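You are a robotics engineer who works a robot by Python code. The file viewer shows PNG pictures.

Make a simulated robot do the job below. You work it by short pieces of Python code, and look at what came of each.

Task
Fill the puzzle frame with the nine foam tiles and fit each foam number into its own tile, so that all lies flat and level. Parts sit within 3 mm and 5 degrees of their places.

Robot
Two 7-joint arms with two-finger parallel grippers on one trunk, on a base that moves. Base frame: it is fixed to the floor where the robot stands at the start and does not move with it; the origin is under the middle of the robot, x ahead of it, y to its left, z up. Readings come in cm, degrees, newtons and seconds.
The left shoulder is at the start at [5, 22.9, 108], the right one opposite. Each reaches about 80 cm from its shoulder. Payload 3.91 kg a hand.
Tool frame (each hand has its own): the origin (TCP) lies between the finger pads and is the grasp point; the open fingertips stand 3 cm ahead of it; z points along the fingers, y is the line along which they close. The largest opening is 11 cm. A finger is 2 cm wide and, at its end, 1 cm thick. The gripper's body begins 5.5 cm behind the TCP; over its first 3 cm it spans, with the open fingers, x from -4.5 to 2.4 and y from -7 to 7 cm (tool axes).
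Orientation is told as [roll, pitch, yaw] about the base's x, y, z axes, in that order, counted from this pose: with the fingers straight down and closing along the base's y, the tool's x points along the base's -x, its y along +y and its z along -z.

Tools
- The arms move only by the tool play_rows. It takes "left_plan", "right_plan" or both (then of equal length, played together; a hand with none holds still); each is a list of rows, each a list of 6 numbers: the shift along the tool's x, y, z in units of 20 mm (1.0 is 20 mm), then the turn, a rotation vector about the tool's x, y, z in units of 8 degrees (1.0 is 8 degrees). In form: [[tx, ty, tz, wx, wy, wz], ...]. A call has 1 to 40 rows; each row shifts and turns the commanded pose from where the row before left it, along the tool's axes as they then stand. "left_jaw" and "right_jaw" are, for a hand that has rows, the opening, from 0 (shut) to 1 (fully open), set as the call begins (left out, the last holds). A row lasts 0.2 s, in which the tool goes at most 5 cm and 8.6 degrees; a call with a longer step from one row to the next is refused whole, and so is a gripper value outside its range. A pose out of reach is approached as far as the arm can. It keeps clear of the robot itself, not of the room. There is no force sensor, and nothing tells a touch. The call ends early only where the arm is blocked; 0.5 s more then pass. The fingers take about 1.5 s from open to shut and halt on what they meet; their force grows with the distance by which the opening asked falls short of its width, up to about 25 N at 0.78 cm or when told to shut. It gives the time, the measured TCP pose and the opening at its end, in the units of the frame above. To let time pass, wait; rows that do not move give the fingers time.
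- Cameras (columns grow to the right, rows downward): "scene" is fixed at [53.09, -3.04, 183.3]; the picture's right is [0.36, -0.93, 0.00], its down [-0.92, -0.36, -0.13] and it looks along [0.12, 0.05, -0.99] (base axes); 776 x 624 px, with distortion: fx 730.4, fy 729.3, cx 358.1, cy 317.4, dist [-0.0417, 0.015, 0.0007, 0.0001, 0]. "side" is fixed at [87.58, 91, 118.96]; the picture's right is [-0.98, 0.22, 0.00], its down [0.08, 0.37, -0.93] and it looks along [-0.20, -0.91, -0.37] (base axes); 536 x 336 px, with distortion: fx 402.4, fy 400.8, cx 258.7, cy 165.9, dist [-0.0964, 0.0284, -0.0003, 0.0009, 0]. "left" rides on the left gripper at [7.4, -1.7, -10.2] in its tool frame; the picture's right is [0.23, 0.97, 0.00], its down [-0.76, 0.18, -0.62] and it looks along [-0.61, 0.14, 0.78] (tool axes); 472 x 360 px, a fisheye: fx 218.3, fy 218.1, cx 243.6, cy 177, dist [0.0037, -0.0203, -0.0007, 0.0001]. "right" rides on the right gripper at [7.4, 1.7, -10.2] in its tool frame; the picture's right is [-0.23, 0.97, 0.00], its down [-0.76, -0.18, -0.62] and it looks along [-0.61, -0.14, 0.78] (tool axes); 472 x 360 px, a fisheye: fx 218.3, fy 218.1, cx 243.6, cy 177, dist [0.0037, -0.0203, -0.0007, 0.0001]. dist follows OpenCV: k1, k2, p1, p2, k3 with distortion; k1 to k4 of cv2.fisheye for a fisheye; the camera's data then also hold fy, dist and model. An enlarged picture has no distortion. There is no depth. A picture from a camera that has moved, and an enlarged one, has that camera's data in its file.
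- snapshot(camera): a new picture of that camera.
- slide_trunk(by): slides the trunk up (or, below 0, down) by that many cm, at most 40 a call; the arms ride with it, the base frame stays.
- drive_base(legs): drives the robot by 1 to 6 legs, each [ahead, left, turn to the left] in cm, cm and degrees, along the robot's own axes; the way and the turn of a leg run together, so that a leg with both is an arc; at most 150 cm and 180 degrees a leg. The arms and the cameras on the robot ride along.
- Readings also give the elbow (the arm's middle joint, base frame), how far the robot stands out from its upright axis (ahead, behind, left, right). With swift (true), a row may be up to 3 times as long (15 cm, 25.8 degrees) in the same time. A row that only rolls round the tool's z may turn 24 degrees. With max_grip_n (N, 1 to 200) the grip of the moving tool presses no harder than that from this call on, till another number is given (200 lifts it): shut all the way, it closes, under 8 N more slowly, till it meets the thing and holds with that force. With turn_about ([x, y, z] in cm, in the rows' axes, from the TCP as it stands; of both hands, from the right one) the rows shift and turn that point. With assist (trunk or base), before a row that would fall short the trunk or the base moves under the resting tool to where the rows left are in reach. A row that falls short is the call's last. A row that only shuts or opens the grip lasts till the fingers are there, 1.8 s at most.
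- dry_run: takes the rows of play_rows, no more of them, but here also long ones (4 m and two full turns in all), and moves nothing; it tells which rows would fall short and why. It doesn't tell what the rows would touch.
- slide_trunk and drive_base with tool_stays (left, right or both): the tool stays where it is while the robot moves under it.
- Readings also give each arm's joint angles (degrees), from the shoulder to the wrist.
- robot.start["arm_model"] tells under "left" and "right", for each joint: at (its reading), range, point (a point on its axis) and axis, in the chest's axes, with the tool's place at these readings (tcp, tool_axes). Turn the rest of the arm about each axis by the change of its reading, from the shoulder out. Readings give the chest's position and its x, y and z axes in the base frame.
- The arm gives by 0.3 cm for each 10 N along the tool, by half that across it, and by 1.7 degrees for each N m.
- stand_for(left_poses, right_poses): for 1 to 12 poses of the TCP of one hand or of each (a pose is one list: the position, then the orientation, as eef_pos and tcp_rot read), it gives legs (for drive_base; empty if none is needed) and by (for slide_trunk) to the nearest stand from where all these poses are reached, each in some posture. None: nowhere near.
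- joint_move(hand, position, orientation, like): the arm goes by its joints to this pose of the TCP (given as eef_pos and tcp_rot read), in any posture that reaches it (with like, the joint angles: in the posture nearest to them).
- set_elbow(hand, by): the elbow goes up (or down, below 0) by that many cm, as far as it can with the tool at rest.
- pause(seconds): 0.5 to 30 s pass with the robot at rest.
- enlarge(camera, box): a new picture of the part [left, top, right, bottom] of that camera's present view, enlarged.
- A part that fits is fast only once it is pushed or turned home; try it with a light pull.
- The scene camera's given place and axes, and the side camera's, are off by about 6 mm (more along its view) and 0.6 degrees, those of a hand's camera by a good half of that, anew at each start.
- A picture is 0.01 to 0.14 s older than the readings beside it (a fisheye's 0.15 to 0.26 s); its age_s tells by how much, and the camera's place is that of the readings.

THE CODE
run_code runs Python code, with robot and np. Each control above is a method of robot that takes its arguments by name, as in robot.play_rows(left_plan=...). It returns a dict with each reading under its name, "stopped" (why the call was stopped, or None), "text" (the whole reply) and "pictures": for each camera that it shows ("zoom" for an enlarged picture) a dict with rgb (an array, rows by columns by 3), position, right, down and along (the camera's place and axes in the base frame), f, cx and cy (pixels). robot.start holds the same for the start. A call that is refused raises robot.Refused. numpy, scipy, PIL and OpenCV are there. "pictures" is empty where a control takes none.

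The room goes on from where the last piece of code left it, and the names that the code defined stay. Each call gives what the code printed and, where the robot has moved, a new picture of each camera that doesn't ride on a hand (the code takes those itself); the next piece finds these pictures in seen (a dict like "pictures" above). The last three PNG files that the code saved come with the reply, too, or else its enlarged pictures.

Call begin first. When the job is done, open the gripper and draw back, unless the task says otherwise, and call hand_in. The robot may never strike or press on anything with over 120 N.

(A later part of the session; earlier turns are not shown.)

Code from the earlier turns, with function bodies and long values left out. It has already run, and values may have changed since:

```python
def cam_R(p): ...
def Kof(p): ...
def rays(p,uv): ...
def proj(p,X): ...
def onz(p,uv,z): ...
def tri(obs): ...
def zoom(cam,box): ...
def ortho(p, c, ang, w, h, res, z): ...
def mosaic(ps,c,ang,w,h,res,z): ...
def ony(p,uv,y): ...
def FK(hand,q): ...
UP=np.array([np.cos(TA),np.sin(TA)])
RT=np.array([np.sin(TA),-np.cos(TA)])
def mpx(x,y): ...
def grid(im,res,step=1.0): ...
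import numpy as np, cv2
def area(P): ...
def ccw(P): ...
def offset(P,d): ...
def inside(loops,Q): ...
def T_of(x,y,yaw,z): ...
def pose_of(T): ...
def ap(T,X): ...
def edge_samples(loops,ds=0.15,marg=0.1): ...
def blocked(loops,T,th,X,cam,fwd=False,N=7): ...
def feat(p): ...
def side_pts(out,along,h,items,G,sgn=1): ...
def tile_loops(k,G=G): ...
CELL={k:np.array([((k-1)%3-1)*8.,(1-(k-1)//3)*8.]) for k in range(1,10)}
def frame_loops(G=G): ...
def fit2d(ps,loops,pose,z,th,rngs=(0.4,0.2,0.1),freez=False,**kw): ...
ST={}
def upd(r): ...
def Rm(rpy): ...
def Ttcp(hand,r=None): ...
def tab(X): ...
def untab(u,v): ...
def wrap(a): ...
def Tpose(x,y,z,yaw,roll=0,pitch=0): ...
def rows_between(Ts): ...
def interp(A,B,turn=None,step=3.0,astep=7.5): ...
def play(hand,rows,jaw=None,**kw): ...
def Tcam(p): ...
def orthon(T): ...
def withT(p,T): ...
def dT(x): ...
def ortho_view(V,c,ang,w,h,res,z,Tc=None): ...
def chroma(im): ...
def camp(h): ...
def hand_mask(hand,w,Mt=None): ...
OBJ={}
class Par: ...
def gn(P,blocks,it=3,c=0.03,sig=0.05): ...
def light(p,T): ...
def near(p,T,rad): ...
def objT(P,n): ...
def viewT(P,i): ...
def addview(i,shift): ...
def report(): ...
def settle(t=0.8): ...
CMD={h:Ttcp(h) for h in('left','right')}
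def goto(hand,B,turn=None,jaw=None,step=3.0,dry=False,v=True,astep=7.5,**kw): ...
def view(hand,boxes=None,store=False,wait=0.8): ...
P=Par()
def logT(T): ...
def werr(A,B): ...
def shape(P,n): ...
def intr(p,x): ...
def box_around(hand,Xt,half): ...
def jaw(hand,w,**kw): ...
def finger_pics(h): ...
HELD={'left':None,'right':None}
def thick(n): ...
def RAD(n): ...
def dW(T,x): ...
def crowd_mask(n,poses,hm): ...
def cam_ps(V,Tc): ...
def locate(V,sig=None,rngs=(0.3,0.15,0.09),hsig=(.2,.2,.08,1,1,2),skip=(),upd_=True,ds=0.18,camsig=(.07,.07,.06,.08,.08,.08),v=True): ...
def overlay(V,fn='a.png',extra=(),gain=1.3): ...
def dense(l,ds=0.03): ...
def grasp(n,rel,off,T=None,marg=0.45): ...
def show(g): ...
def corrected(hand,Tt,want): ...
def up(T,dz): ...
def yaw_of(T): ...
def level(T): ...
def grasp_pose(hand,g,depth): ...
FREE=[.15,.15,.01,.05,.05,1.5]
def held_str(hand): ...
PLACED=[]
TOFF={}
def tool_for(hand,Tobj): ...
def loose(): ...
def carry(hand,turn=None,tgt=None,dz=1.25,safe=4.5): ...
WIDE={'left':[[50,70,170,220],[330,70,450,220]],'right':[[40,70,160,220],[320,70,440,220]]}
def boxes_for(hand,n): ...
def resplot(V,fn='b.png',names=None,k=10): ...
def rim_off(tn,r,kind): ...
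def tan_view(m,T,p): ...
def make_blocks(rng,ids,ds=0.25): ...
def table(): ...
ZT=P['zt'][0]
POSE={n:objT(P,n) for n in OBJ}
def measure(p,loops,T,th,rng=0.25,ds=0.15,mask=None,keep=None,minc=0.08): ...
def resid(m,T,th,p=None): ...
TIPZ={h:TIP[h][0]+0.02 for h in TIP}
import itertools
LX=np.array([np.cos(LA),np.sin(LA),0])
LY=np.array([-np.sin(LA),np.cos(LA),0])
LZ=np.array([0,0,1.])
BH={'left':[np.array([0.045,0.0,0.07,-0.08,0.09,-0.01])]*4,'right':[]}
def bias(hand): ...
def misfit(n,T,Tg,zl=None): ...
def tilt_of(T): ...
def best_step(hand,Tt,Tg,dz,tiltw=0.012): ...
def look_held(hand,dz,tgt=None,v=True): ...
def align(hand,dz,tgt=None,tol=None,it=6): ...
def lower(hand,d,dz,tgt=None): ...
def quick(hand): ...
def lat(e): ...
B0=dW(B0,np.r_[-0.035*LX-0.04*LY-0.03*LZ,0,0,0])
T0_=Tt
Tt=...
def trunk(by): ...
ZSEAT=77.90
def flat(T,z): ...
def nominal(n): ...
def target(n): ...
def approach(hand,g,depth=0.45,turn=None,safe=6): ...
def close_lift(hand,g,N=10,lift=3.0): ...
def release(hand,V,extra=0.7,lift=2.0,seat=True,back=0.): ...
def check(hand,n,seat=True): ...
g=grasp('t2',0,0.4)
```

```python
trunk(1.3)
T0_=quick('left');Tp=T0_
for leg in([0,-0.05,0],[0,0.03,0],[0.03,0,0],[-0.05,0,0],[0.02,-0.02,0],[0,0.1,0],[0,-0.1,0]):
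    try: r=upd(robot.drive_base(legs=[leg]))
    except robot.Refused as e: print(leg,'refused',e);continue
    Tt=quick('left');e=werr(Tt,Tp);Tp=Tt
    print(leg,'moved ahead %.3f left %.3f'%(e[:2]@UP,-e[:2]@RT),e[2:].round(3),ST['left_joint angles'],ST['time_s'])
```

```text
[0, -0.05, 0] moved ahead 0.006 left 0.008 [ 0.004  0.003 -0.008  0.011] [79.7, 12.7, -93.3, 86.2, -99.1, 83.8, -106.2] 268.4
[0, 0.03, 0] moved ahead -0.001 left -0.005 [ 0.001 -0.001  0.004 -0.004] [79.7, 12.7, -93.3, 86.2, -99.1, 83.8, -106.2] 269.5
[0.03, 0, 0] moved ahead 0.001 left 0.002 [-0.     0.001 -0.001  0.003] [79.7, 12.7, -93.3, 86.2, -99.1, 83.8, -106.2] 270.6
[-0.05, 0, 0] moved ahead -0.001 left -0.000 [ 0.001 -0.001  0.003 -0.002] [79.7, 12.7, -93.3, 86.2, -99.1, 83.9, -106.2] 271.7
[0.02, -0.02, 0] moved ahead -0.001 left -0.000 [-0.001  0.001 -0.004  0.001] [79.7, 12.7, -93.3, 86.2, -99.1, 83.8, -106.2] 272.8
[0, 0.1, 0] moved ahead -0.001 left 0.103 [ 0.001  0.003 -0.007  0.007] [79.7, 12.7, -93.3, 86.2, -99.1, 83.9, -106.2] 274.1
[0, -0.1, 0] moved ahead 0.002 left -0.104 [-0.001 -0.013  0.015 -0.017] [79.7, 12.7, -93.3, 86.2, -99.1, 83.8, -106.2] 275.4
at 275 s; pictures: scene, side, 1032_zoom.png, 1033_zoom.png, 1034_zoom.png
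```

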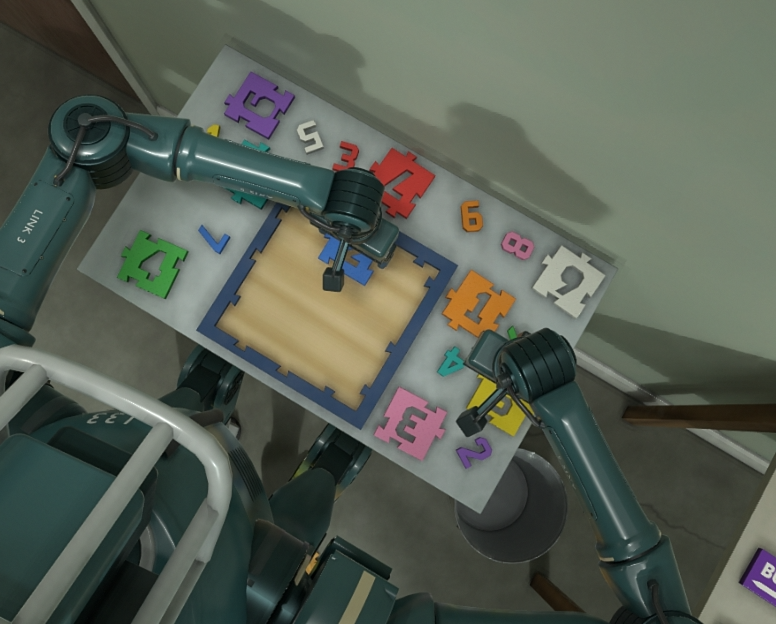

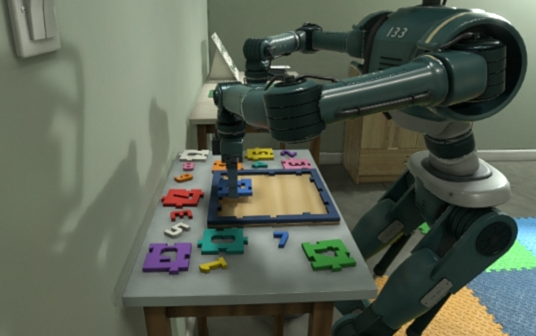

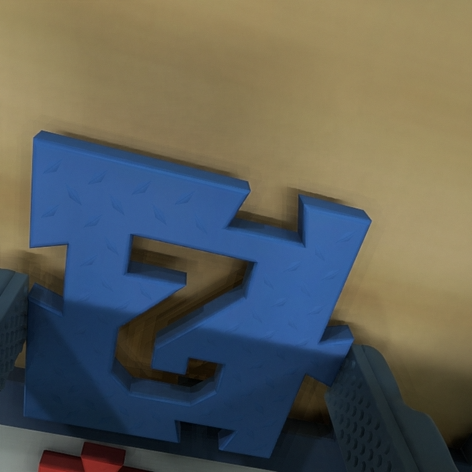

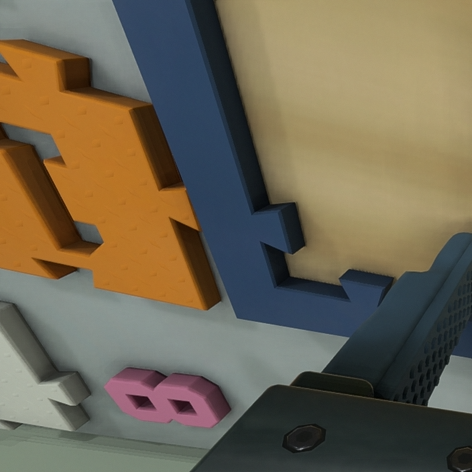

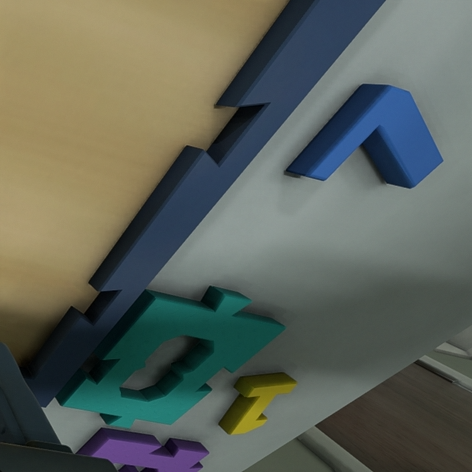

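```python
HEAD=np.radians(-9.35);AH=np.array([np.cos(HEAD),np.sin(HEAD)]);LF=np.array([-np.sin(HEAD),np.cos(HEAD)])
def nudge(d):
    a=np.array([d@AH,d@LF]);L=np.linalg.norm(a)
    legs=[[a[0],a[1],0]] if L>0.115 else [[*(-a/L*0.115),0],[*(a+a/L*0.115),0]]
    upd(robot.drive_base(legs=[[float(x) for x in l] for l in legs]))
    for h in CMD: CMD[h]=dW(CMD[h],np.r_[d,0,0,0,0])
def align(hand,dz,tgt=None,tol=0.013,it=7):
    n=HELD[hand][0];arm=0
    for i in range(it):
        V,L,e=look_held(hand,dz,tgt,v=(i==0))
        if i==0 or last=='arm': BH[hand].append(werr(L['Tt'],CMD[hand]))
        el=lat(e);T=L['poses'][n];Tg=tgt if tgt is not None else target(n)
        c=np.r_[OBJ[n]['loops'][0].mean(0)*0,-thick(n)*0.7][None];d=(ap(Tg,c)-ap(T,c))[0,:2]
        if i==it-1: break
        tl=0.4 if n[0]=='t' else 0.7
        if arm<3 and (abs(e[5])>0.28 or abs(el[3:5]).max()>tl or np.linalg.norm(d)>0.3):
            r=-np.round(el[3:]/0.5)*0.5*np.r_[abs(el[3:5])>tl,1];D=dW(T,np.r_[d,-e[2],r[0]*LX+r[1]*LY+r[2]*LZ])@np.linalg.inv(T)
            goto(hand,dW(D@L['Tt'],-bias(hand)),v=False,step=0.5);arm+=1;last='arm';continue
        last='base'
        if np.linalg.norm(d)<tol and abs(e[2])<0.1: break
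        if e[2]<-0.1: trunk(-e[2])
        if np.linalg.norm(d)>=tol: nudge(d)
        if e[2]>0.1: trunk(-e[2])
    V['e']=e;V['dz']=dz+e[2]
    return V
def sink(hand,V,dz,tgt=None):
    by=dz-V['dz'];trunk(by);V,L,e=look_held(hand,dz,tgt,v=False);V['e']=e;V['dz']=dz;V['by']=by;return V
V=align('left',1.3)
V=sink('left',V,0.1)
print(V['m'])
if V['m']<0.045: V=release('left',V,back=1.2);overlay(V)
```

```text
cam [-0.04 -0.07 -0.07  0.08 -0.1   0.02] {'t1': (86, 0.006, 0.98), 'n1': (21, 0.003, 0.95), 'n3': (35, 0.009, 1.0), 't6': (35, 0.004, 0.77), 't7': (58, 0.004, 0.95), 'n7': (98, 0.005, 0.98), 't8': (129, 0.013, 0.92), 'n8': (29, 0.004, 1.0), 't9': (7, 0.062, 0.14), 'f': (525, 0.008, 0.89), 't2': (363, 0.007, 0.97)}
 dz 1.30 misfit 0.136 err [ 0.098  0.101  0.342 -0.241  0.18  -0.002] t2 in hand at [ 0.415 -0.462  2.474] tilt [0.47 0.09] q [ 0.1   0.07  0.01 -0.01  0.    0.01]
 dz 1.30 misfit 0.027 err [-0.019  0.019 -0.    -0.248  0.172 -0.009] t2 in hand at [ 0.416 -0.463  2.472] tilt [0.47 0.11] q [ 0.07  0.08  0.01  0.   -0.02  0.01]
 dz 1.30 misfit 0.034 err [-0.027  0.018  0.003 -0.244  0.171 -0.01 ] t2 in hand at [ 0.416 -0.463  2.472] tilt [0.46 0.1 ] q [ 0.04  0.09  0.01 -0.   -0.02  0.01]
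 dz 1.30 misfit 0.042 err [-0.035  0.021  0.003 -0.25   0.165 -0.009] t2 in hand at [ 0.416 -0.463  2.471] tilt [0.47 0.1 ] q [ 0.    0.11  0.01 -0.   -0.02  0.01]
 dz 1.30 misfit 0.050 err [-0.043  0.022  0.003 -0.25   0.166 -0.009] t2 in hand at [ 0.416 -0.463  2.471] tilt [0.47 0.1 ] q [-0.04  0.13  0.01 -0.   -0.02  0.01]
 dz 1.30 misfit 0.046 err [ 0.049  0.006  0.003 -0.234  0.192 -0.003] t2 in hand at [ 0.416 -0.464  2.471] tilt [0.45 0.09] q [ 0.01  0.13  0.01  0.   -0.01  0.02]
 dz 1.30 misfit 0.055 err [ 0.058  0.005  0.002 -0.242  0.186  0.001] t2 in hand at [ 0.416 -0.463  2.471] tilt [0.46 0.1 ] q [ 0.06  0.13  0.01  0.   -0.01  0.02]
 dz 0.10 misfit 0.028 err [ 0.033  0.004 -0.011 -0.186  0.277 -0.004] t2 in hand at [ 0.409 -0.461  2.481] tilt [0.39 0.06] q [0.03 0.13 0.01 0.   0.02 0.01]
0.028341165477899843
 cam [-0.04 -0.05  0.03 -0.02 -0.01 -0.03] {'t1': (98, 0.006, 0.96), 'n1': (21, 0.004, 0.95), 't2': (410, 0.006, 0.98), 'n3': (53, 0.018, 0.98), 't6': (40, 0.006, 0.85), 't7': (70, 0.004, 0.99), 'n7': (109, 0.006, 0.99), 't8': (150, 0.012, 0.93), 'n8': (29, 0.004, 1.0), 't9': (10, 0.07, 0.1), 'f': (530, 0.008, 0.88)}
t2 lies at [ 0.027  0.006  0.021  0.031 -0.2   -0.046]
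  flat fit [ 0.039  0.009  0.004  0.001 -0.011 -0.063]
at 292 s; pictures: scene, side, a.png
```

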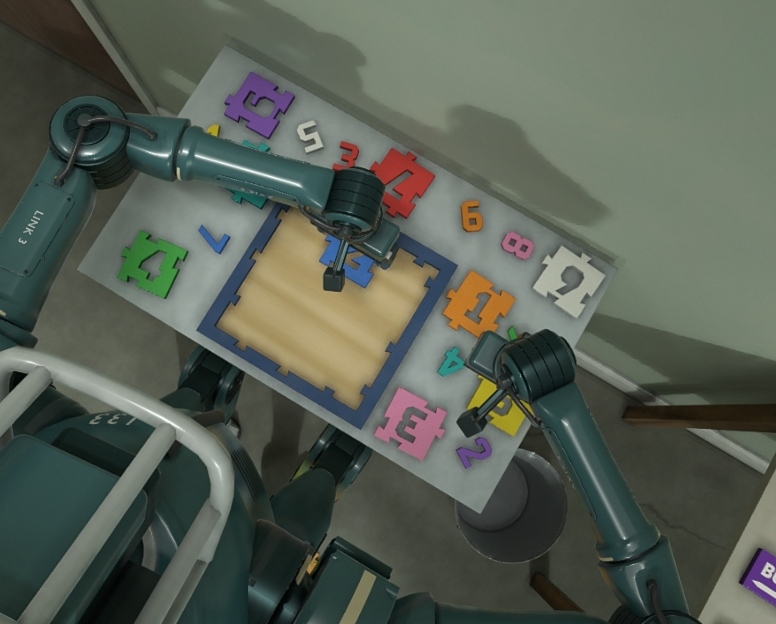

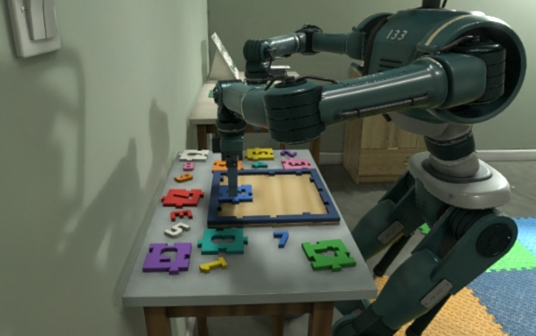

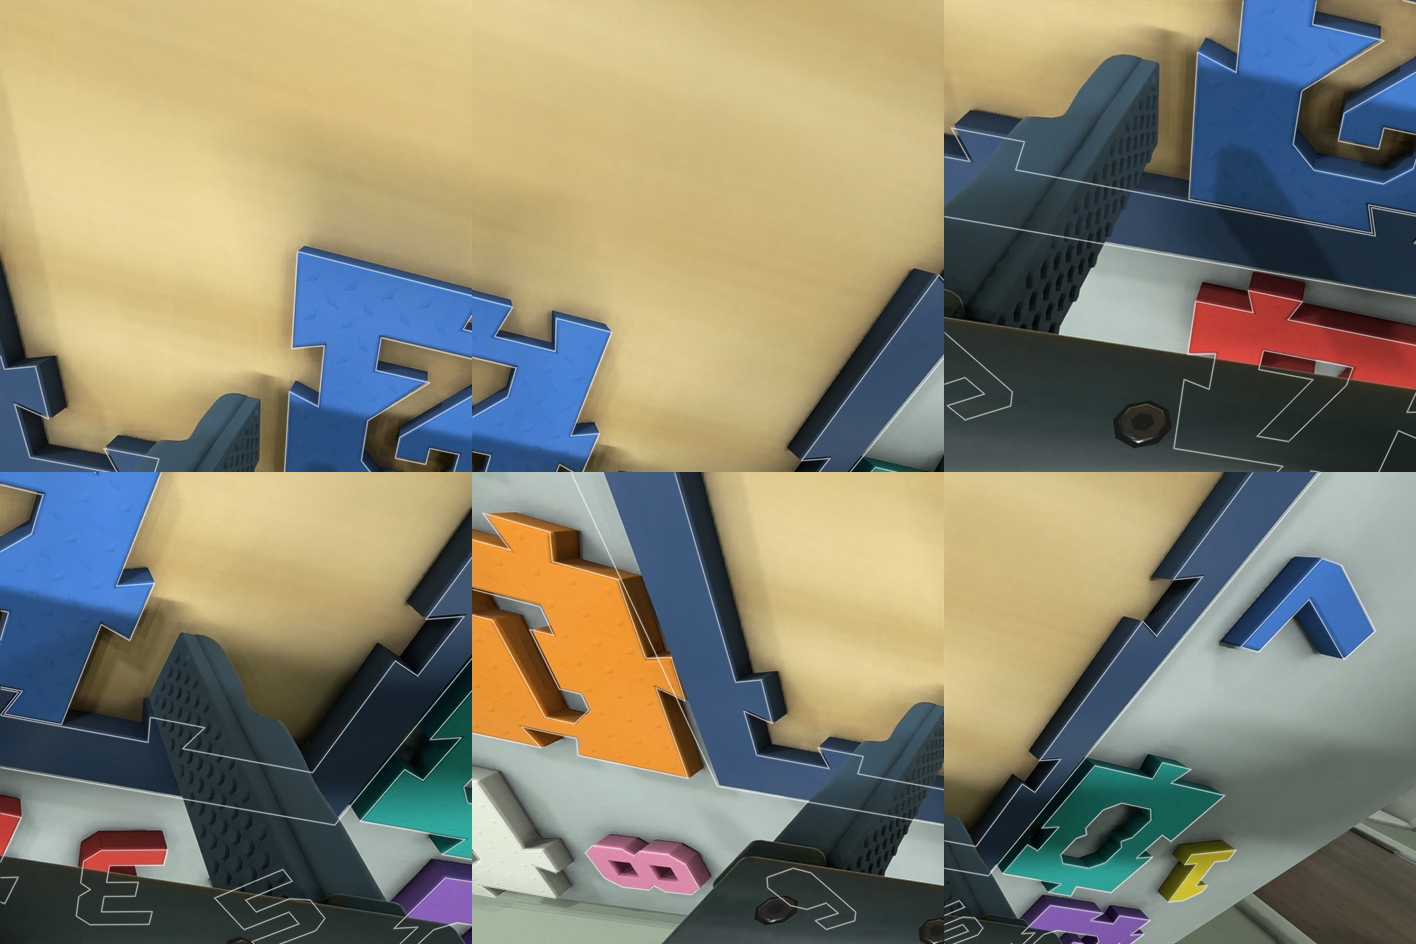

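```python
for h in CMD: CMD[h]=dW(CMD[h],np.r_[-0.04,0.06,0,0,0,0])
def base_round(d):
    a=np.round(np.array([d@AH,d@LF])/0.1)*0.1;return a,d-a[0]*AH-a[1]*LF
def base_step(a):
    upd(robot.drive_base(legs=[[round(float(a[0]),1),round(float(a[1]),1),0]]))
    for h in CMD: CMD[h]=dW(CMD[h],np.r_[a[0]*AH+a[1]*LF,0,0,0,0])
def align(hand,dz,tgt=None,tol=None,it=10):
    n=HELD[hand][0];tol=tol or (0.03 if n[0]=='t' else 0.02);last='arm';rot=0
    for i in range(it):
        V,L,e=look_held(hand,dz,tgt,v=(i==0))
        if last=='arm': BH[hand].append(werr(L['Tt'],CMD[hand]))
        el=lat(e);T=L['poses'][n];Tg=tgt if tgt is not None else target(n)
        c=np.array([[0,0,-thick(n)*0.7]]);d=(ap(Tg,c)-ap(T,c))[0,:2]
        tl=0.45 if n[0]=='t' else 0.8;t_=tol*(1+max(0,i-4)*0.15)
        r=-np.round(el[3:]/0.5)*0.5*np.r_[abs(el[3:5])>tl,abs(el[5])>0.29]*(rot<3)
        if i==it-1 or (not r.any() and np.linalg.norm(d)<t_): break
        a,res=base_round(d)
        if not r.any() and np.linalg.norm(res)<t_*0.85 and np.linalg.norm(d)<0.45:
            print('   base',a);base_step(a);last='base';continue
        rot+=r.any();rw=r[0]*LX+r[1]*LY+r[2]*LZ
        Tt=L['Tt'];T2=dW(Tt,np.r_[0,0,0,0,0,r[2]])@HELD[hand][1];d2=(ap(Tg,c)-ap(T2,c))[0,:2]
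        c0=np.round(np.array([d2@LX[:2],d2@LY[:2]])/0.1);best=None
        for p_,q_ in itertools.product((-2,-1,0,1,2),repeat=2):
            s=0.1*((c0[0]+p_)*LX+(c0[1]+q_)*LY)
            cost=np.linalg.norm(base_round(d2-s[:2])[1])+0.004*np.hypot(p_,q_)
            if best is None or cost<best[0]: best=(cost,s)
        s=best[1]+LZ*np.round(-e[2]/0.1)*0.1;T3=dW(Tt,np.r_[s,rw]);T3[:3,3]-=np.cross(np.radians(rw),Tt[:3,2])*3.3
        print('   arm',lat(np.r_[s,rw]).round(1));goto(hand,dW(T3,-bias(hand)),v=False,step=0.5);last='arm'
    V['e']=e;V['dz']=dz+e[2]
    return V
def carry(hand,turn=None,tgt=None,dz=1.3,safe=4.5):
    n=HELD[hand][0];Tg=tgt if tgt is not None else target(n);W=level(tool_for(hand,up(Tg,safe)))
    if CMD[hand][2,3]<W[2,3]-0.3: goto(hand,up(CMD[hand],W[2,3]-CMD[hand][2,3]),v=False)
    d=goto(hand,W,turn,dry=True)
    if 'every row' not in d: raise RuntimeError(d)
    goto(hand,W,turn,step=2.5,astep=6)
    goto(hand,dW(tool_for(hand,up(Tg,dz+0.1)),-bias(hand)),step=0.8,v=False)
    return align(hand,dz,tgt)
def insert(hand,V,final=None):
    n=HELD[hand][0];grip=TIPZ[hand]-HELD[hand][1][2,3];final=final or grip+0.1;tot=0
    for dz in(0.8,final):
        V=sink(hand,V,dz);tot+=V['by']
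        if V['e'][2]>0.1 or abs(V['e'][3:5]).max()>(1.0 if n[0]=='t' else 2.0):
            print('CAUGHT, going back up');trunk(-tot);V['ok']=False;return V
    V['ok']=True;V['back']=-tot;return V
g=grasp('t4',0,-0.2);V=approach('left',g);V=close_lift('left',g)
V=carry('left');overlay(V)
```

```text
left [61.68, 33.74, 85.69] [0.1, 0.3, -2.7] w 9.7 err [ 0.23 -0.04  0.18] q [79.3, 74.0, -93.0, 142.7, -102.2, 84.4, -104.1]
 hover err [ 0.23  0.24 -0.07  0.05  0.15 -0.05] w 9.7 (373, 0.007, 0.98)
 grip err [ 0.18  0.15  0.08  0.12  0.17 -0.04] (324, 0.005, 0.98)
 grip err [ 0.07  0.04  0.03  0.13  0.18 -0.04] (344, 0.005, 0.98)
 closed 8.82 8.82 expected 8.83
  t4 in hand at [-0.144 -0.458  2.522] tilt [ 0.2  -0.09] (303, 0.005, 0.98)
  t4 in hand at [-0.141 -0.456  2.528] tilt [0.23 0.27] w 8.82 (301, 0.006, 0.96)
left [67.54, 15.45, 85.1] [-0.2, 0.0, -9.7] w 8.82 err [0.04 0.14 0.17] q [81.8, 31.8, -92.7, 117.0, -99.3, 86.8, -94.7]
 cam [ 0.04 -0.04 -0.08 -0.05  0.03 -0.07] {'t2': (40, 0.005, 1.0), 'n7': (334, 0.006, 1.0), 't8': (25, 0.003, 1.0), 'f': (221, 0.005, 1.0), 't4': (303, 0.008, 0.96)}
 dz 1.30 misfit 0.106 err [0.065 0.055 0.213 0.428 0.18  0.182] t4 in hand at [-0.125 -0.457  2.497] tilt [ 0.09 -0.15] q [ 0.09  0.05  0.08 -0.02  0.11  0.03]
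   arm [-0.1  0.1 -0.2 -0.5  0.  -0. ]
 dz 1.30 misfit 0.165 err [0.029 0.147 0.128 0.026 0.065 0.207] t4 in hand at [-0.123 -0.459  2.491] tilt [ 0.05 -0.22] q [ 0.1   0.03  0.11 -0.01  0.04  0.  ]
   arm [ 0.1 -0.  -0.1  0.   0.  -0. ]
 dz 1.30 misfit 0.242 err [0.122 0.187 0.025 0.035 0.061 0.203] t4 in hand at [-0.121 -0.46   2.488] tilt [ 0.06 -0.24] q [ 0.    0.01 -0.01 -0.01  0.    0.01]
   base [-0.1 -0.2]
 dz 1.30 misfit 0.047 err [0.013 0.025 0.101 0.056 0.01  0.2  ] t4 in hand at [-0.122 -0.459  2.49 ] tilt [ 0.04 -0.23] q [ 0.01  0.02  0.07  0.02 -0.06 -0.01]
at 314 s; pictures: scene, side, a.png
```

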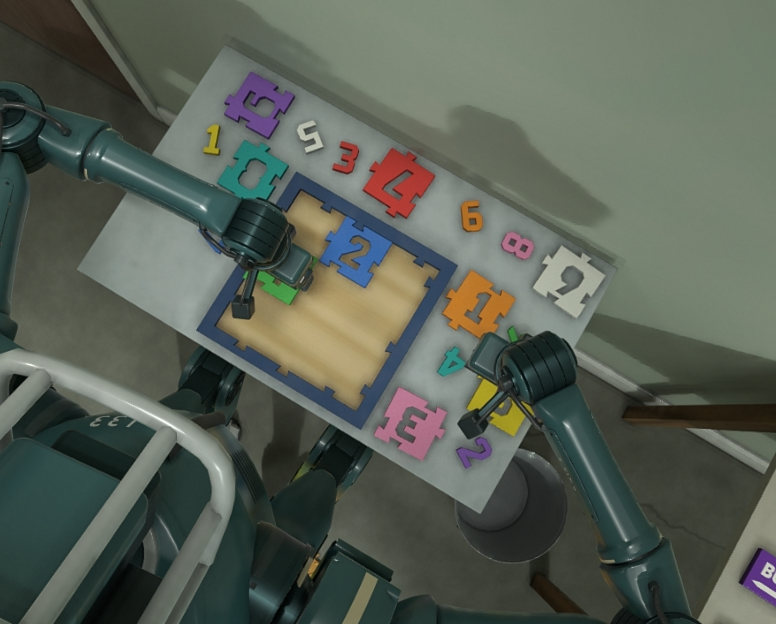

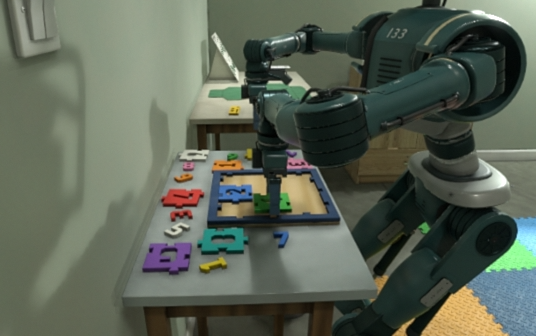

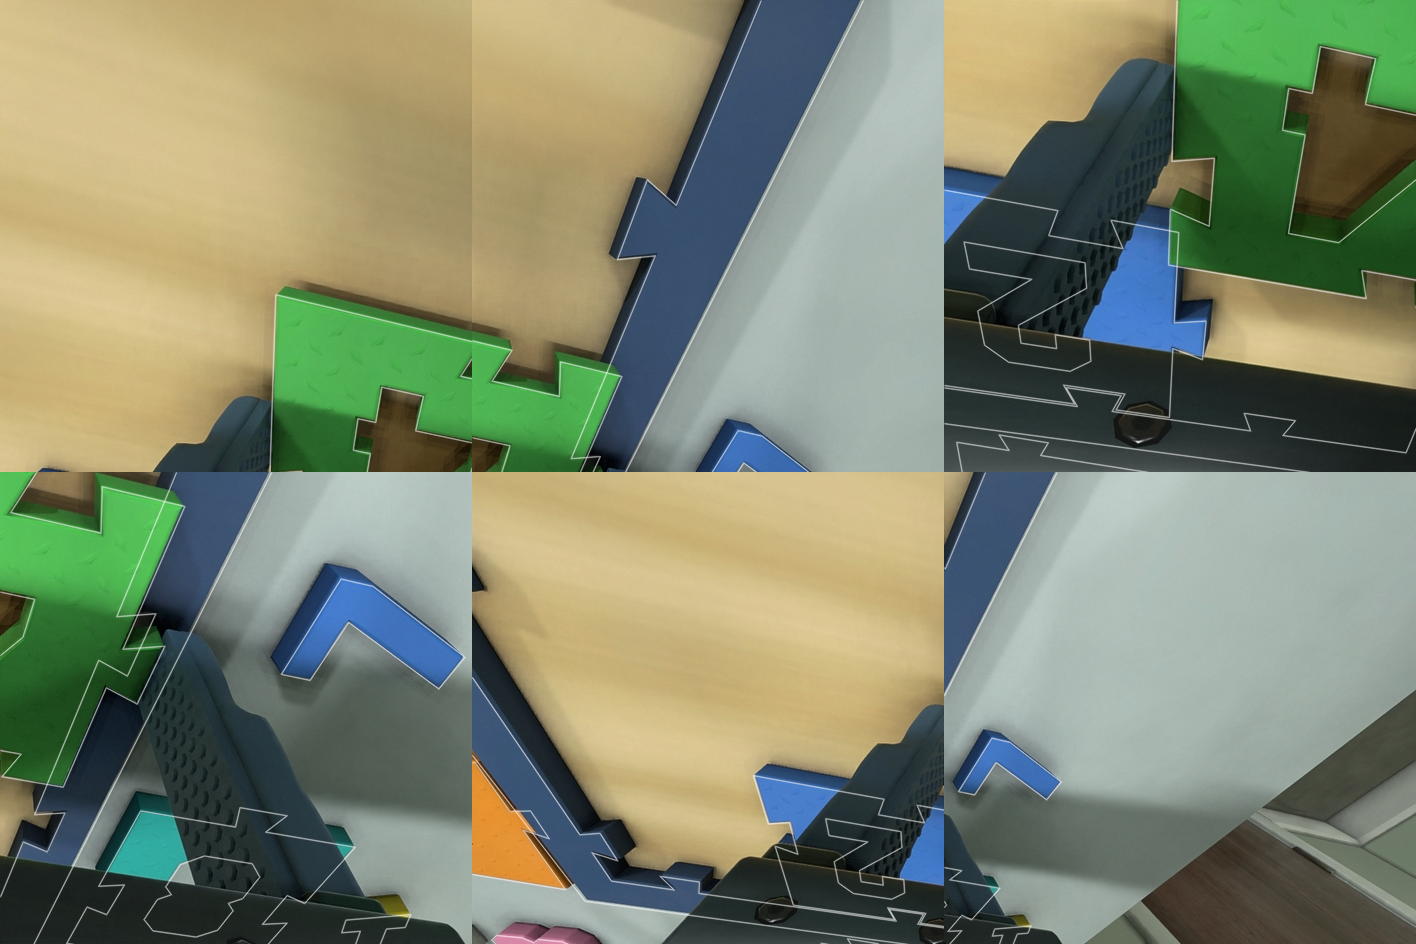

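```python
def bias(hand): return np.r_[np.mean(BH[hand][-4:],0)[:3],np.mean(BH[hand][-12:],0)[3:]]
V=insert('left',V)
if V['ok']: V=release('left',V,back=V['back'])
overlay(V)
```

```text
dz 0.80 misfit 0.058 err [0.02  0.033 0.001 0.109 0.011 0.206] t4 in hand at [-0.122 -0.461  2.49 ] tilt [ 0.06 -0.29] q [-0.04 -0.    0.03  0.02 -0.03 -0.01]
 dz 0.56 misfit 0.051 err [ 0.009  0.036  0.04   0.064 -0.056  0.163] t4 in hand at [-0.122 -0.462  2.49 ] tilt [ 0.08 -0.3 ] q [-0.05  0.    0.06 -0.03 -0.07 -0.04]
 cam [-0.07 -0.04 -0.12  0.07  0.04 -0.05] {'t1': (8, 0.003, 1.0), 't2': (59, 0.004, 0.98), 't4': (304, 0.006, 0.99), 'n7': (353, 0.006, 1.0), 't8': (47, 0.006, 0.96), 'f': (272, 0.005, 0.95)}
t4 lies at [ 0.022  0.02   0.043  0.373  0.117 -0.13 ]
  flat fit [ 0.04   0.015  0.     0.003  0.003 -0.174]
at 320 s; pictures: scene, side, a.png
```

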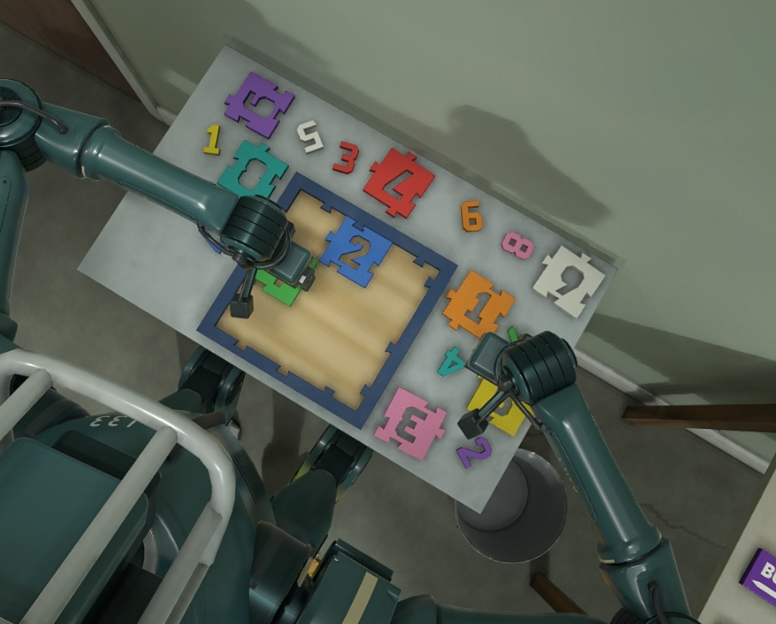

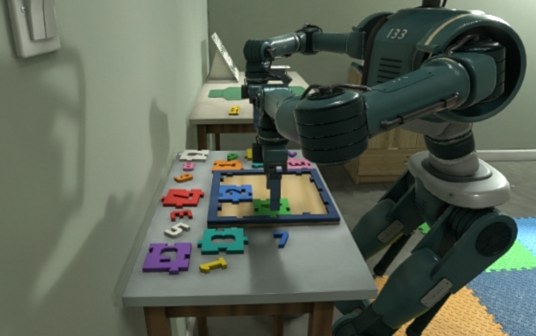

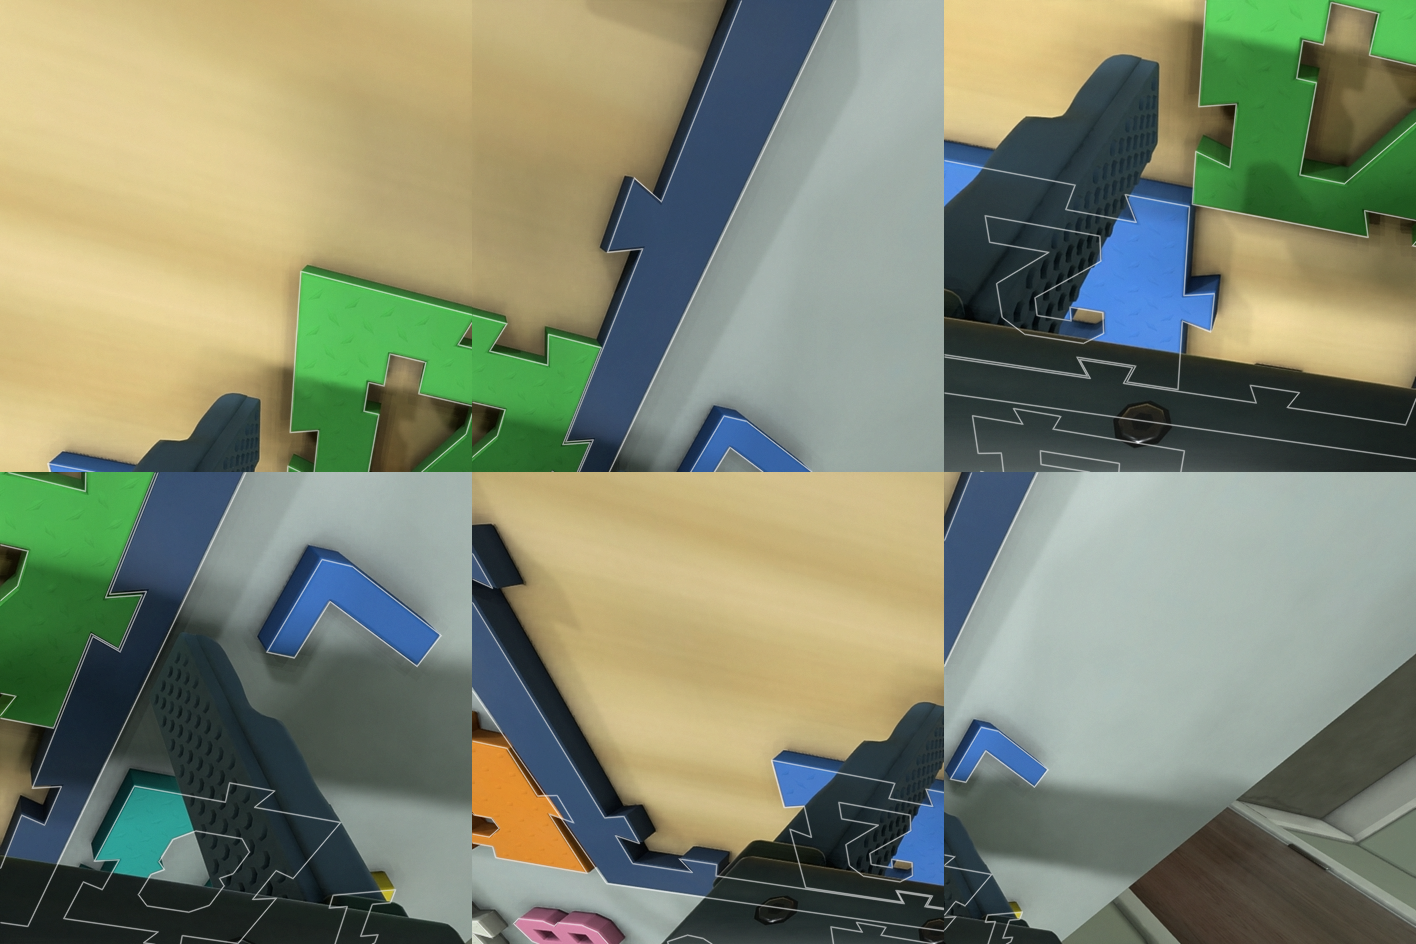

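```python
ZSEAT=77.925
for n in PLACED: POSE[n]=flat(POSE[n],ZSEAT)
def park(hand,turn=None):
    if CMD[hand][2,3]<85.5: goto(hand,up(CMD[hand],86-CMD[hand][2,3]),v=False)
    goto(hand,Tpose(*untab(-30 if hand=='left' else 30,-3),89,-9.6),turn)
park('left')
V=view('right',boxes_for('right','t'));L=locate(V,upd_=False);print(werr(L['Tt'],CMD['right']),bias('right'));BH['right']+=[werr(L['Tt'],CMD['right'])]*3
g=grasp('t1',0,1.5,marg=0.4);show(g);V=approach('right',g);overlay(V)
```

```text
left [74.02, 36.12, 89.2] [-0.2, 0.1, -9.7] w 9.5 err [0.27 0.04 0.2 ] q [88.2, 68.2, -91.1, 117.2, -91.6, 87.7, -131.3]
 cam [-0.12 -0.06 -0.   -0.07 -0.03 -0.08] {'t1': (292, 0.01, 0.97), 't2': (156, 0.009, 0.68), 'n2': (158, 0.007, 0.96), 't3': (114, 0.01, 0.97), 'n3': (33, 0.012, 0.73), 'n4': (121, 0.008, 0.98), 't5': (436, 0.012, 0.85), 'n6': (84, 0.017, 0.74), 't7': (62, 0.024, 0.81), 't9': (23, 0.015, 0.57), 'n9': (81, 0.01, 0.99), 'f': (650, 0.019, 0.79)}
[ 0.196  0.225 -0.144 -0.191  0.034 -0.374] [ 0.248  0.128 -0.032  0.039  0.039 -0.17 ]
t1 rel 0 w 7.93 overlap [-0.85  0.99] safe 0.0 room {'f': 0.39, 'n9': 0.37} hand yaw -12.8 at [19.786  6.337]
right [74.96, -14.6, 85.36] [-0.1, 0.4, -13.2] w 8.79 err [ 0.32  0.02 -0.14] q [84.0, 43.3, -91.6, 95.0, -94.6, 85.0, -124.2]
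 hover err [-0.03 -0.11 -0.    0.    0.23 -0.45] w 8.79 (378, 0.007, 0.97)
 grip err [ 0.03 -0.08  0.   -0.03  0.21  0.05] (371, 0.006, 0.96)
at 329 s; pictures: scene, side, a.png
```

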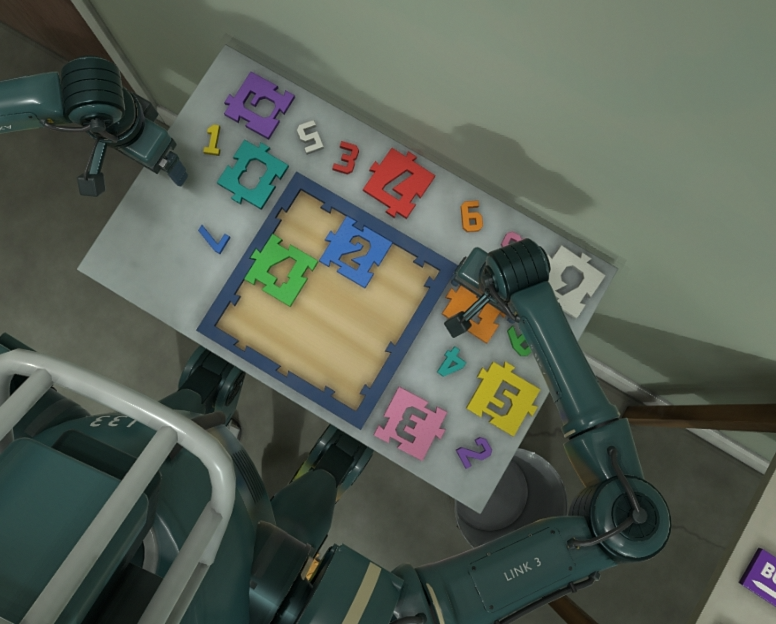

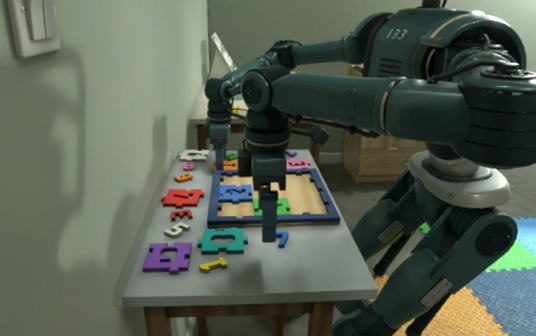

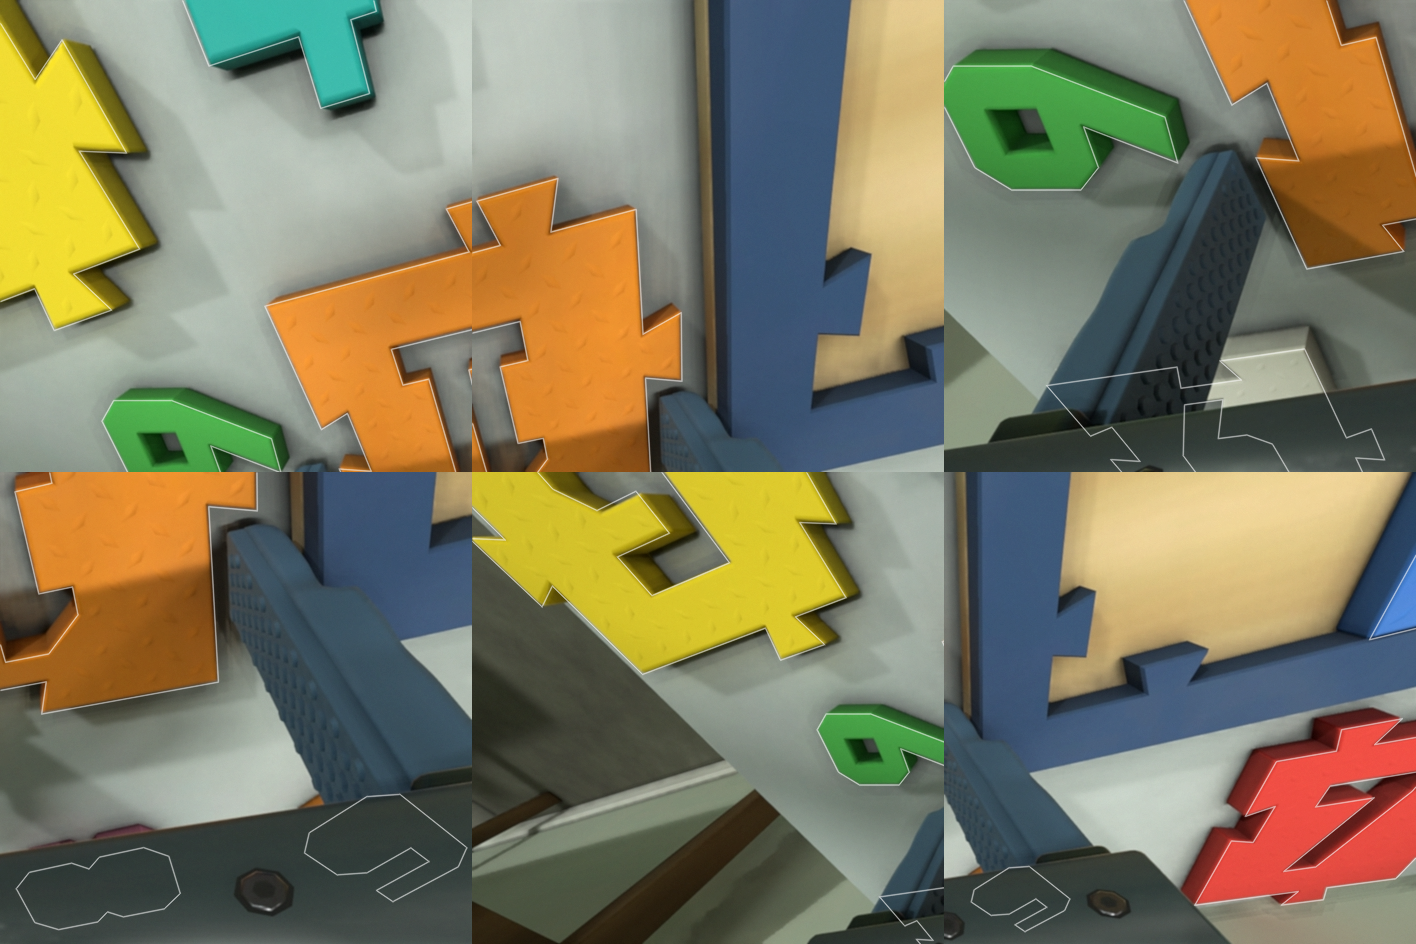

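```python
V=close_lift('right',g)
V=carry('right');overlay(V);resplot(V)
```

```text
closed 7.91 7.91 expected 7.93
  t1 in hand at [1.555 0.049 2.502] tilt [ 0.31 -0.19] (320, 0.005, 0.96)
  t1 in hand at [1.556 0.049 2.501] tilt [ 0.09 -0.08] w 7.91 (318, 0.006, 0.92)
right [77.29, 13.28, 84.65] [-0.1, -0.4, -9.8] w 7.91 err [ 0.3   0.09 -0.27] q [83.7, -0.7, -92.5, 72.1, -95.6, 85.8, -106.5]
 cam [ 0.1  -0.06  0.06  0.09  0.05  0.  ] {'n1': (91, 0.009, 0.97), 't2': (429, 0.009, 0.95), 'n3': (55, 0.018, 0.98), 't4': (122, 0.003, 0.89), 'n5': (12, 0.061, 0.08), 't6': (74, 0.006, 0.92), 'n6': (30, 0.009, 0.9), 't7': (60, 0.008, 0.9), 't8': (360, 0.009, 0.99), 'n8': (20, 0.007, 0.75), 't9': (5, 0.06, 0.2), 'n9': (13, 0.007, 1.0), 'f': (264, 0.009, 0.98), 't1': (320, 0.008, 0.88)}
 dz 1.30 misfit 0.280 err [ 0.243 -0.09   0.154  0.064 -0.582 -0.132] t1 in hand at [1.561 0.061 2.458] tilt [ 0.33 -0.28] q [ 0.23 -0.1   0.02 -0.09 -0.31 -0.21]
   arm [-0.3 -0.  -0.2 -0.   0.5  0. ]
 dz 1.30 misfit 0.289 err [ 0.134 -0.234 -0.084 -0.123 -0.002 -0.182] t1 in hand at [1.566 0.064 2.442] tilt [ 0.25 -0.26] q [ 0.17 -0.05 -0.07  0.    0.03  0.  ]
   arm [0.1 0.3 0.1 0.  0.  0. ]
 dz 1.30 misfit 0.321 err [ 0.294  0.094 -0.097 -0.091 -0.14  -0.112] t1 in hand at [1.563 0.061 2.45 ] tilt [ 0.34 -0.31] q [ 0.17  0.02 -0.1  -0.   -0.04  0.01]
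   arm [-0.5 -0.1  0.1  0.   0.   0. ]
 dz 1.30 misfit 0.232 err [-0.082 -0.205 -0.079  0.018 -0.178 -0.147] t1 in hand at [1.592 0.066 2.42 ] tilt [ 0.32 -0.41] q [ 0.08 -0.04 -0.11  0.01 -0.04 -0.  ]
   arm [0.1 0.3 0.1 0.  0.  0. ]
 dz 1.30 misfit 0.167 err [-0.107  0.121 -0.097  0.006 -0.301 -0.089] t1 in hand at [1.588 0.062 2.43 ] tilt [ 0.44 -0.41] q [-0.01  0.02 -0.11  0.01 -0.01  0.02]
   base [ 0.1 -0.1]
 dz 1.30 misfit 0.005 err [-0.005 -0.002 -0.103  0.028 -0.251 -0.034] t1 in hand at [1.574 0.06  2.442] tilt [ 0.41 -0.43] q [-0.01  0.   -0.05  0.02  0.02  0.02]
at 345 s; pictures: scene, side, a.png, b.png
```

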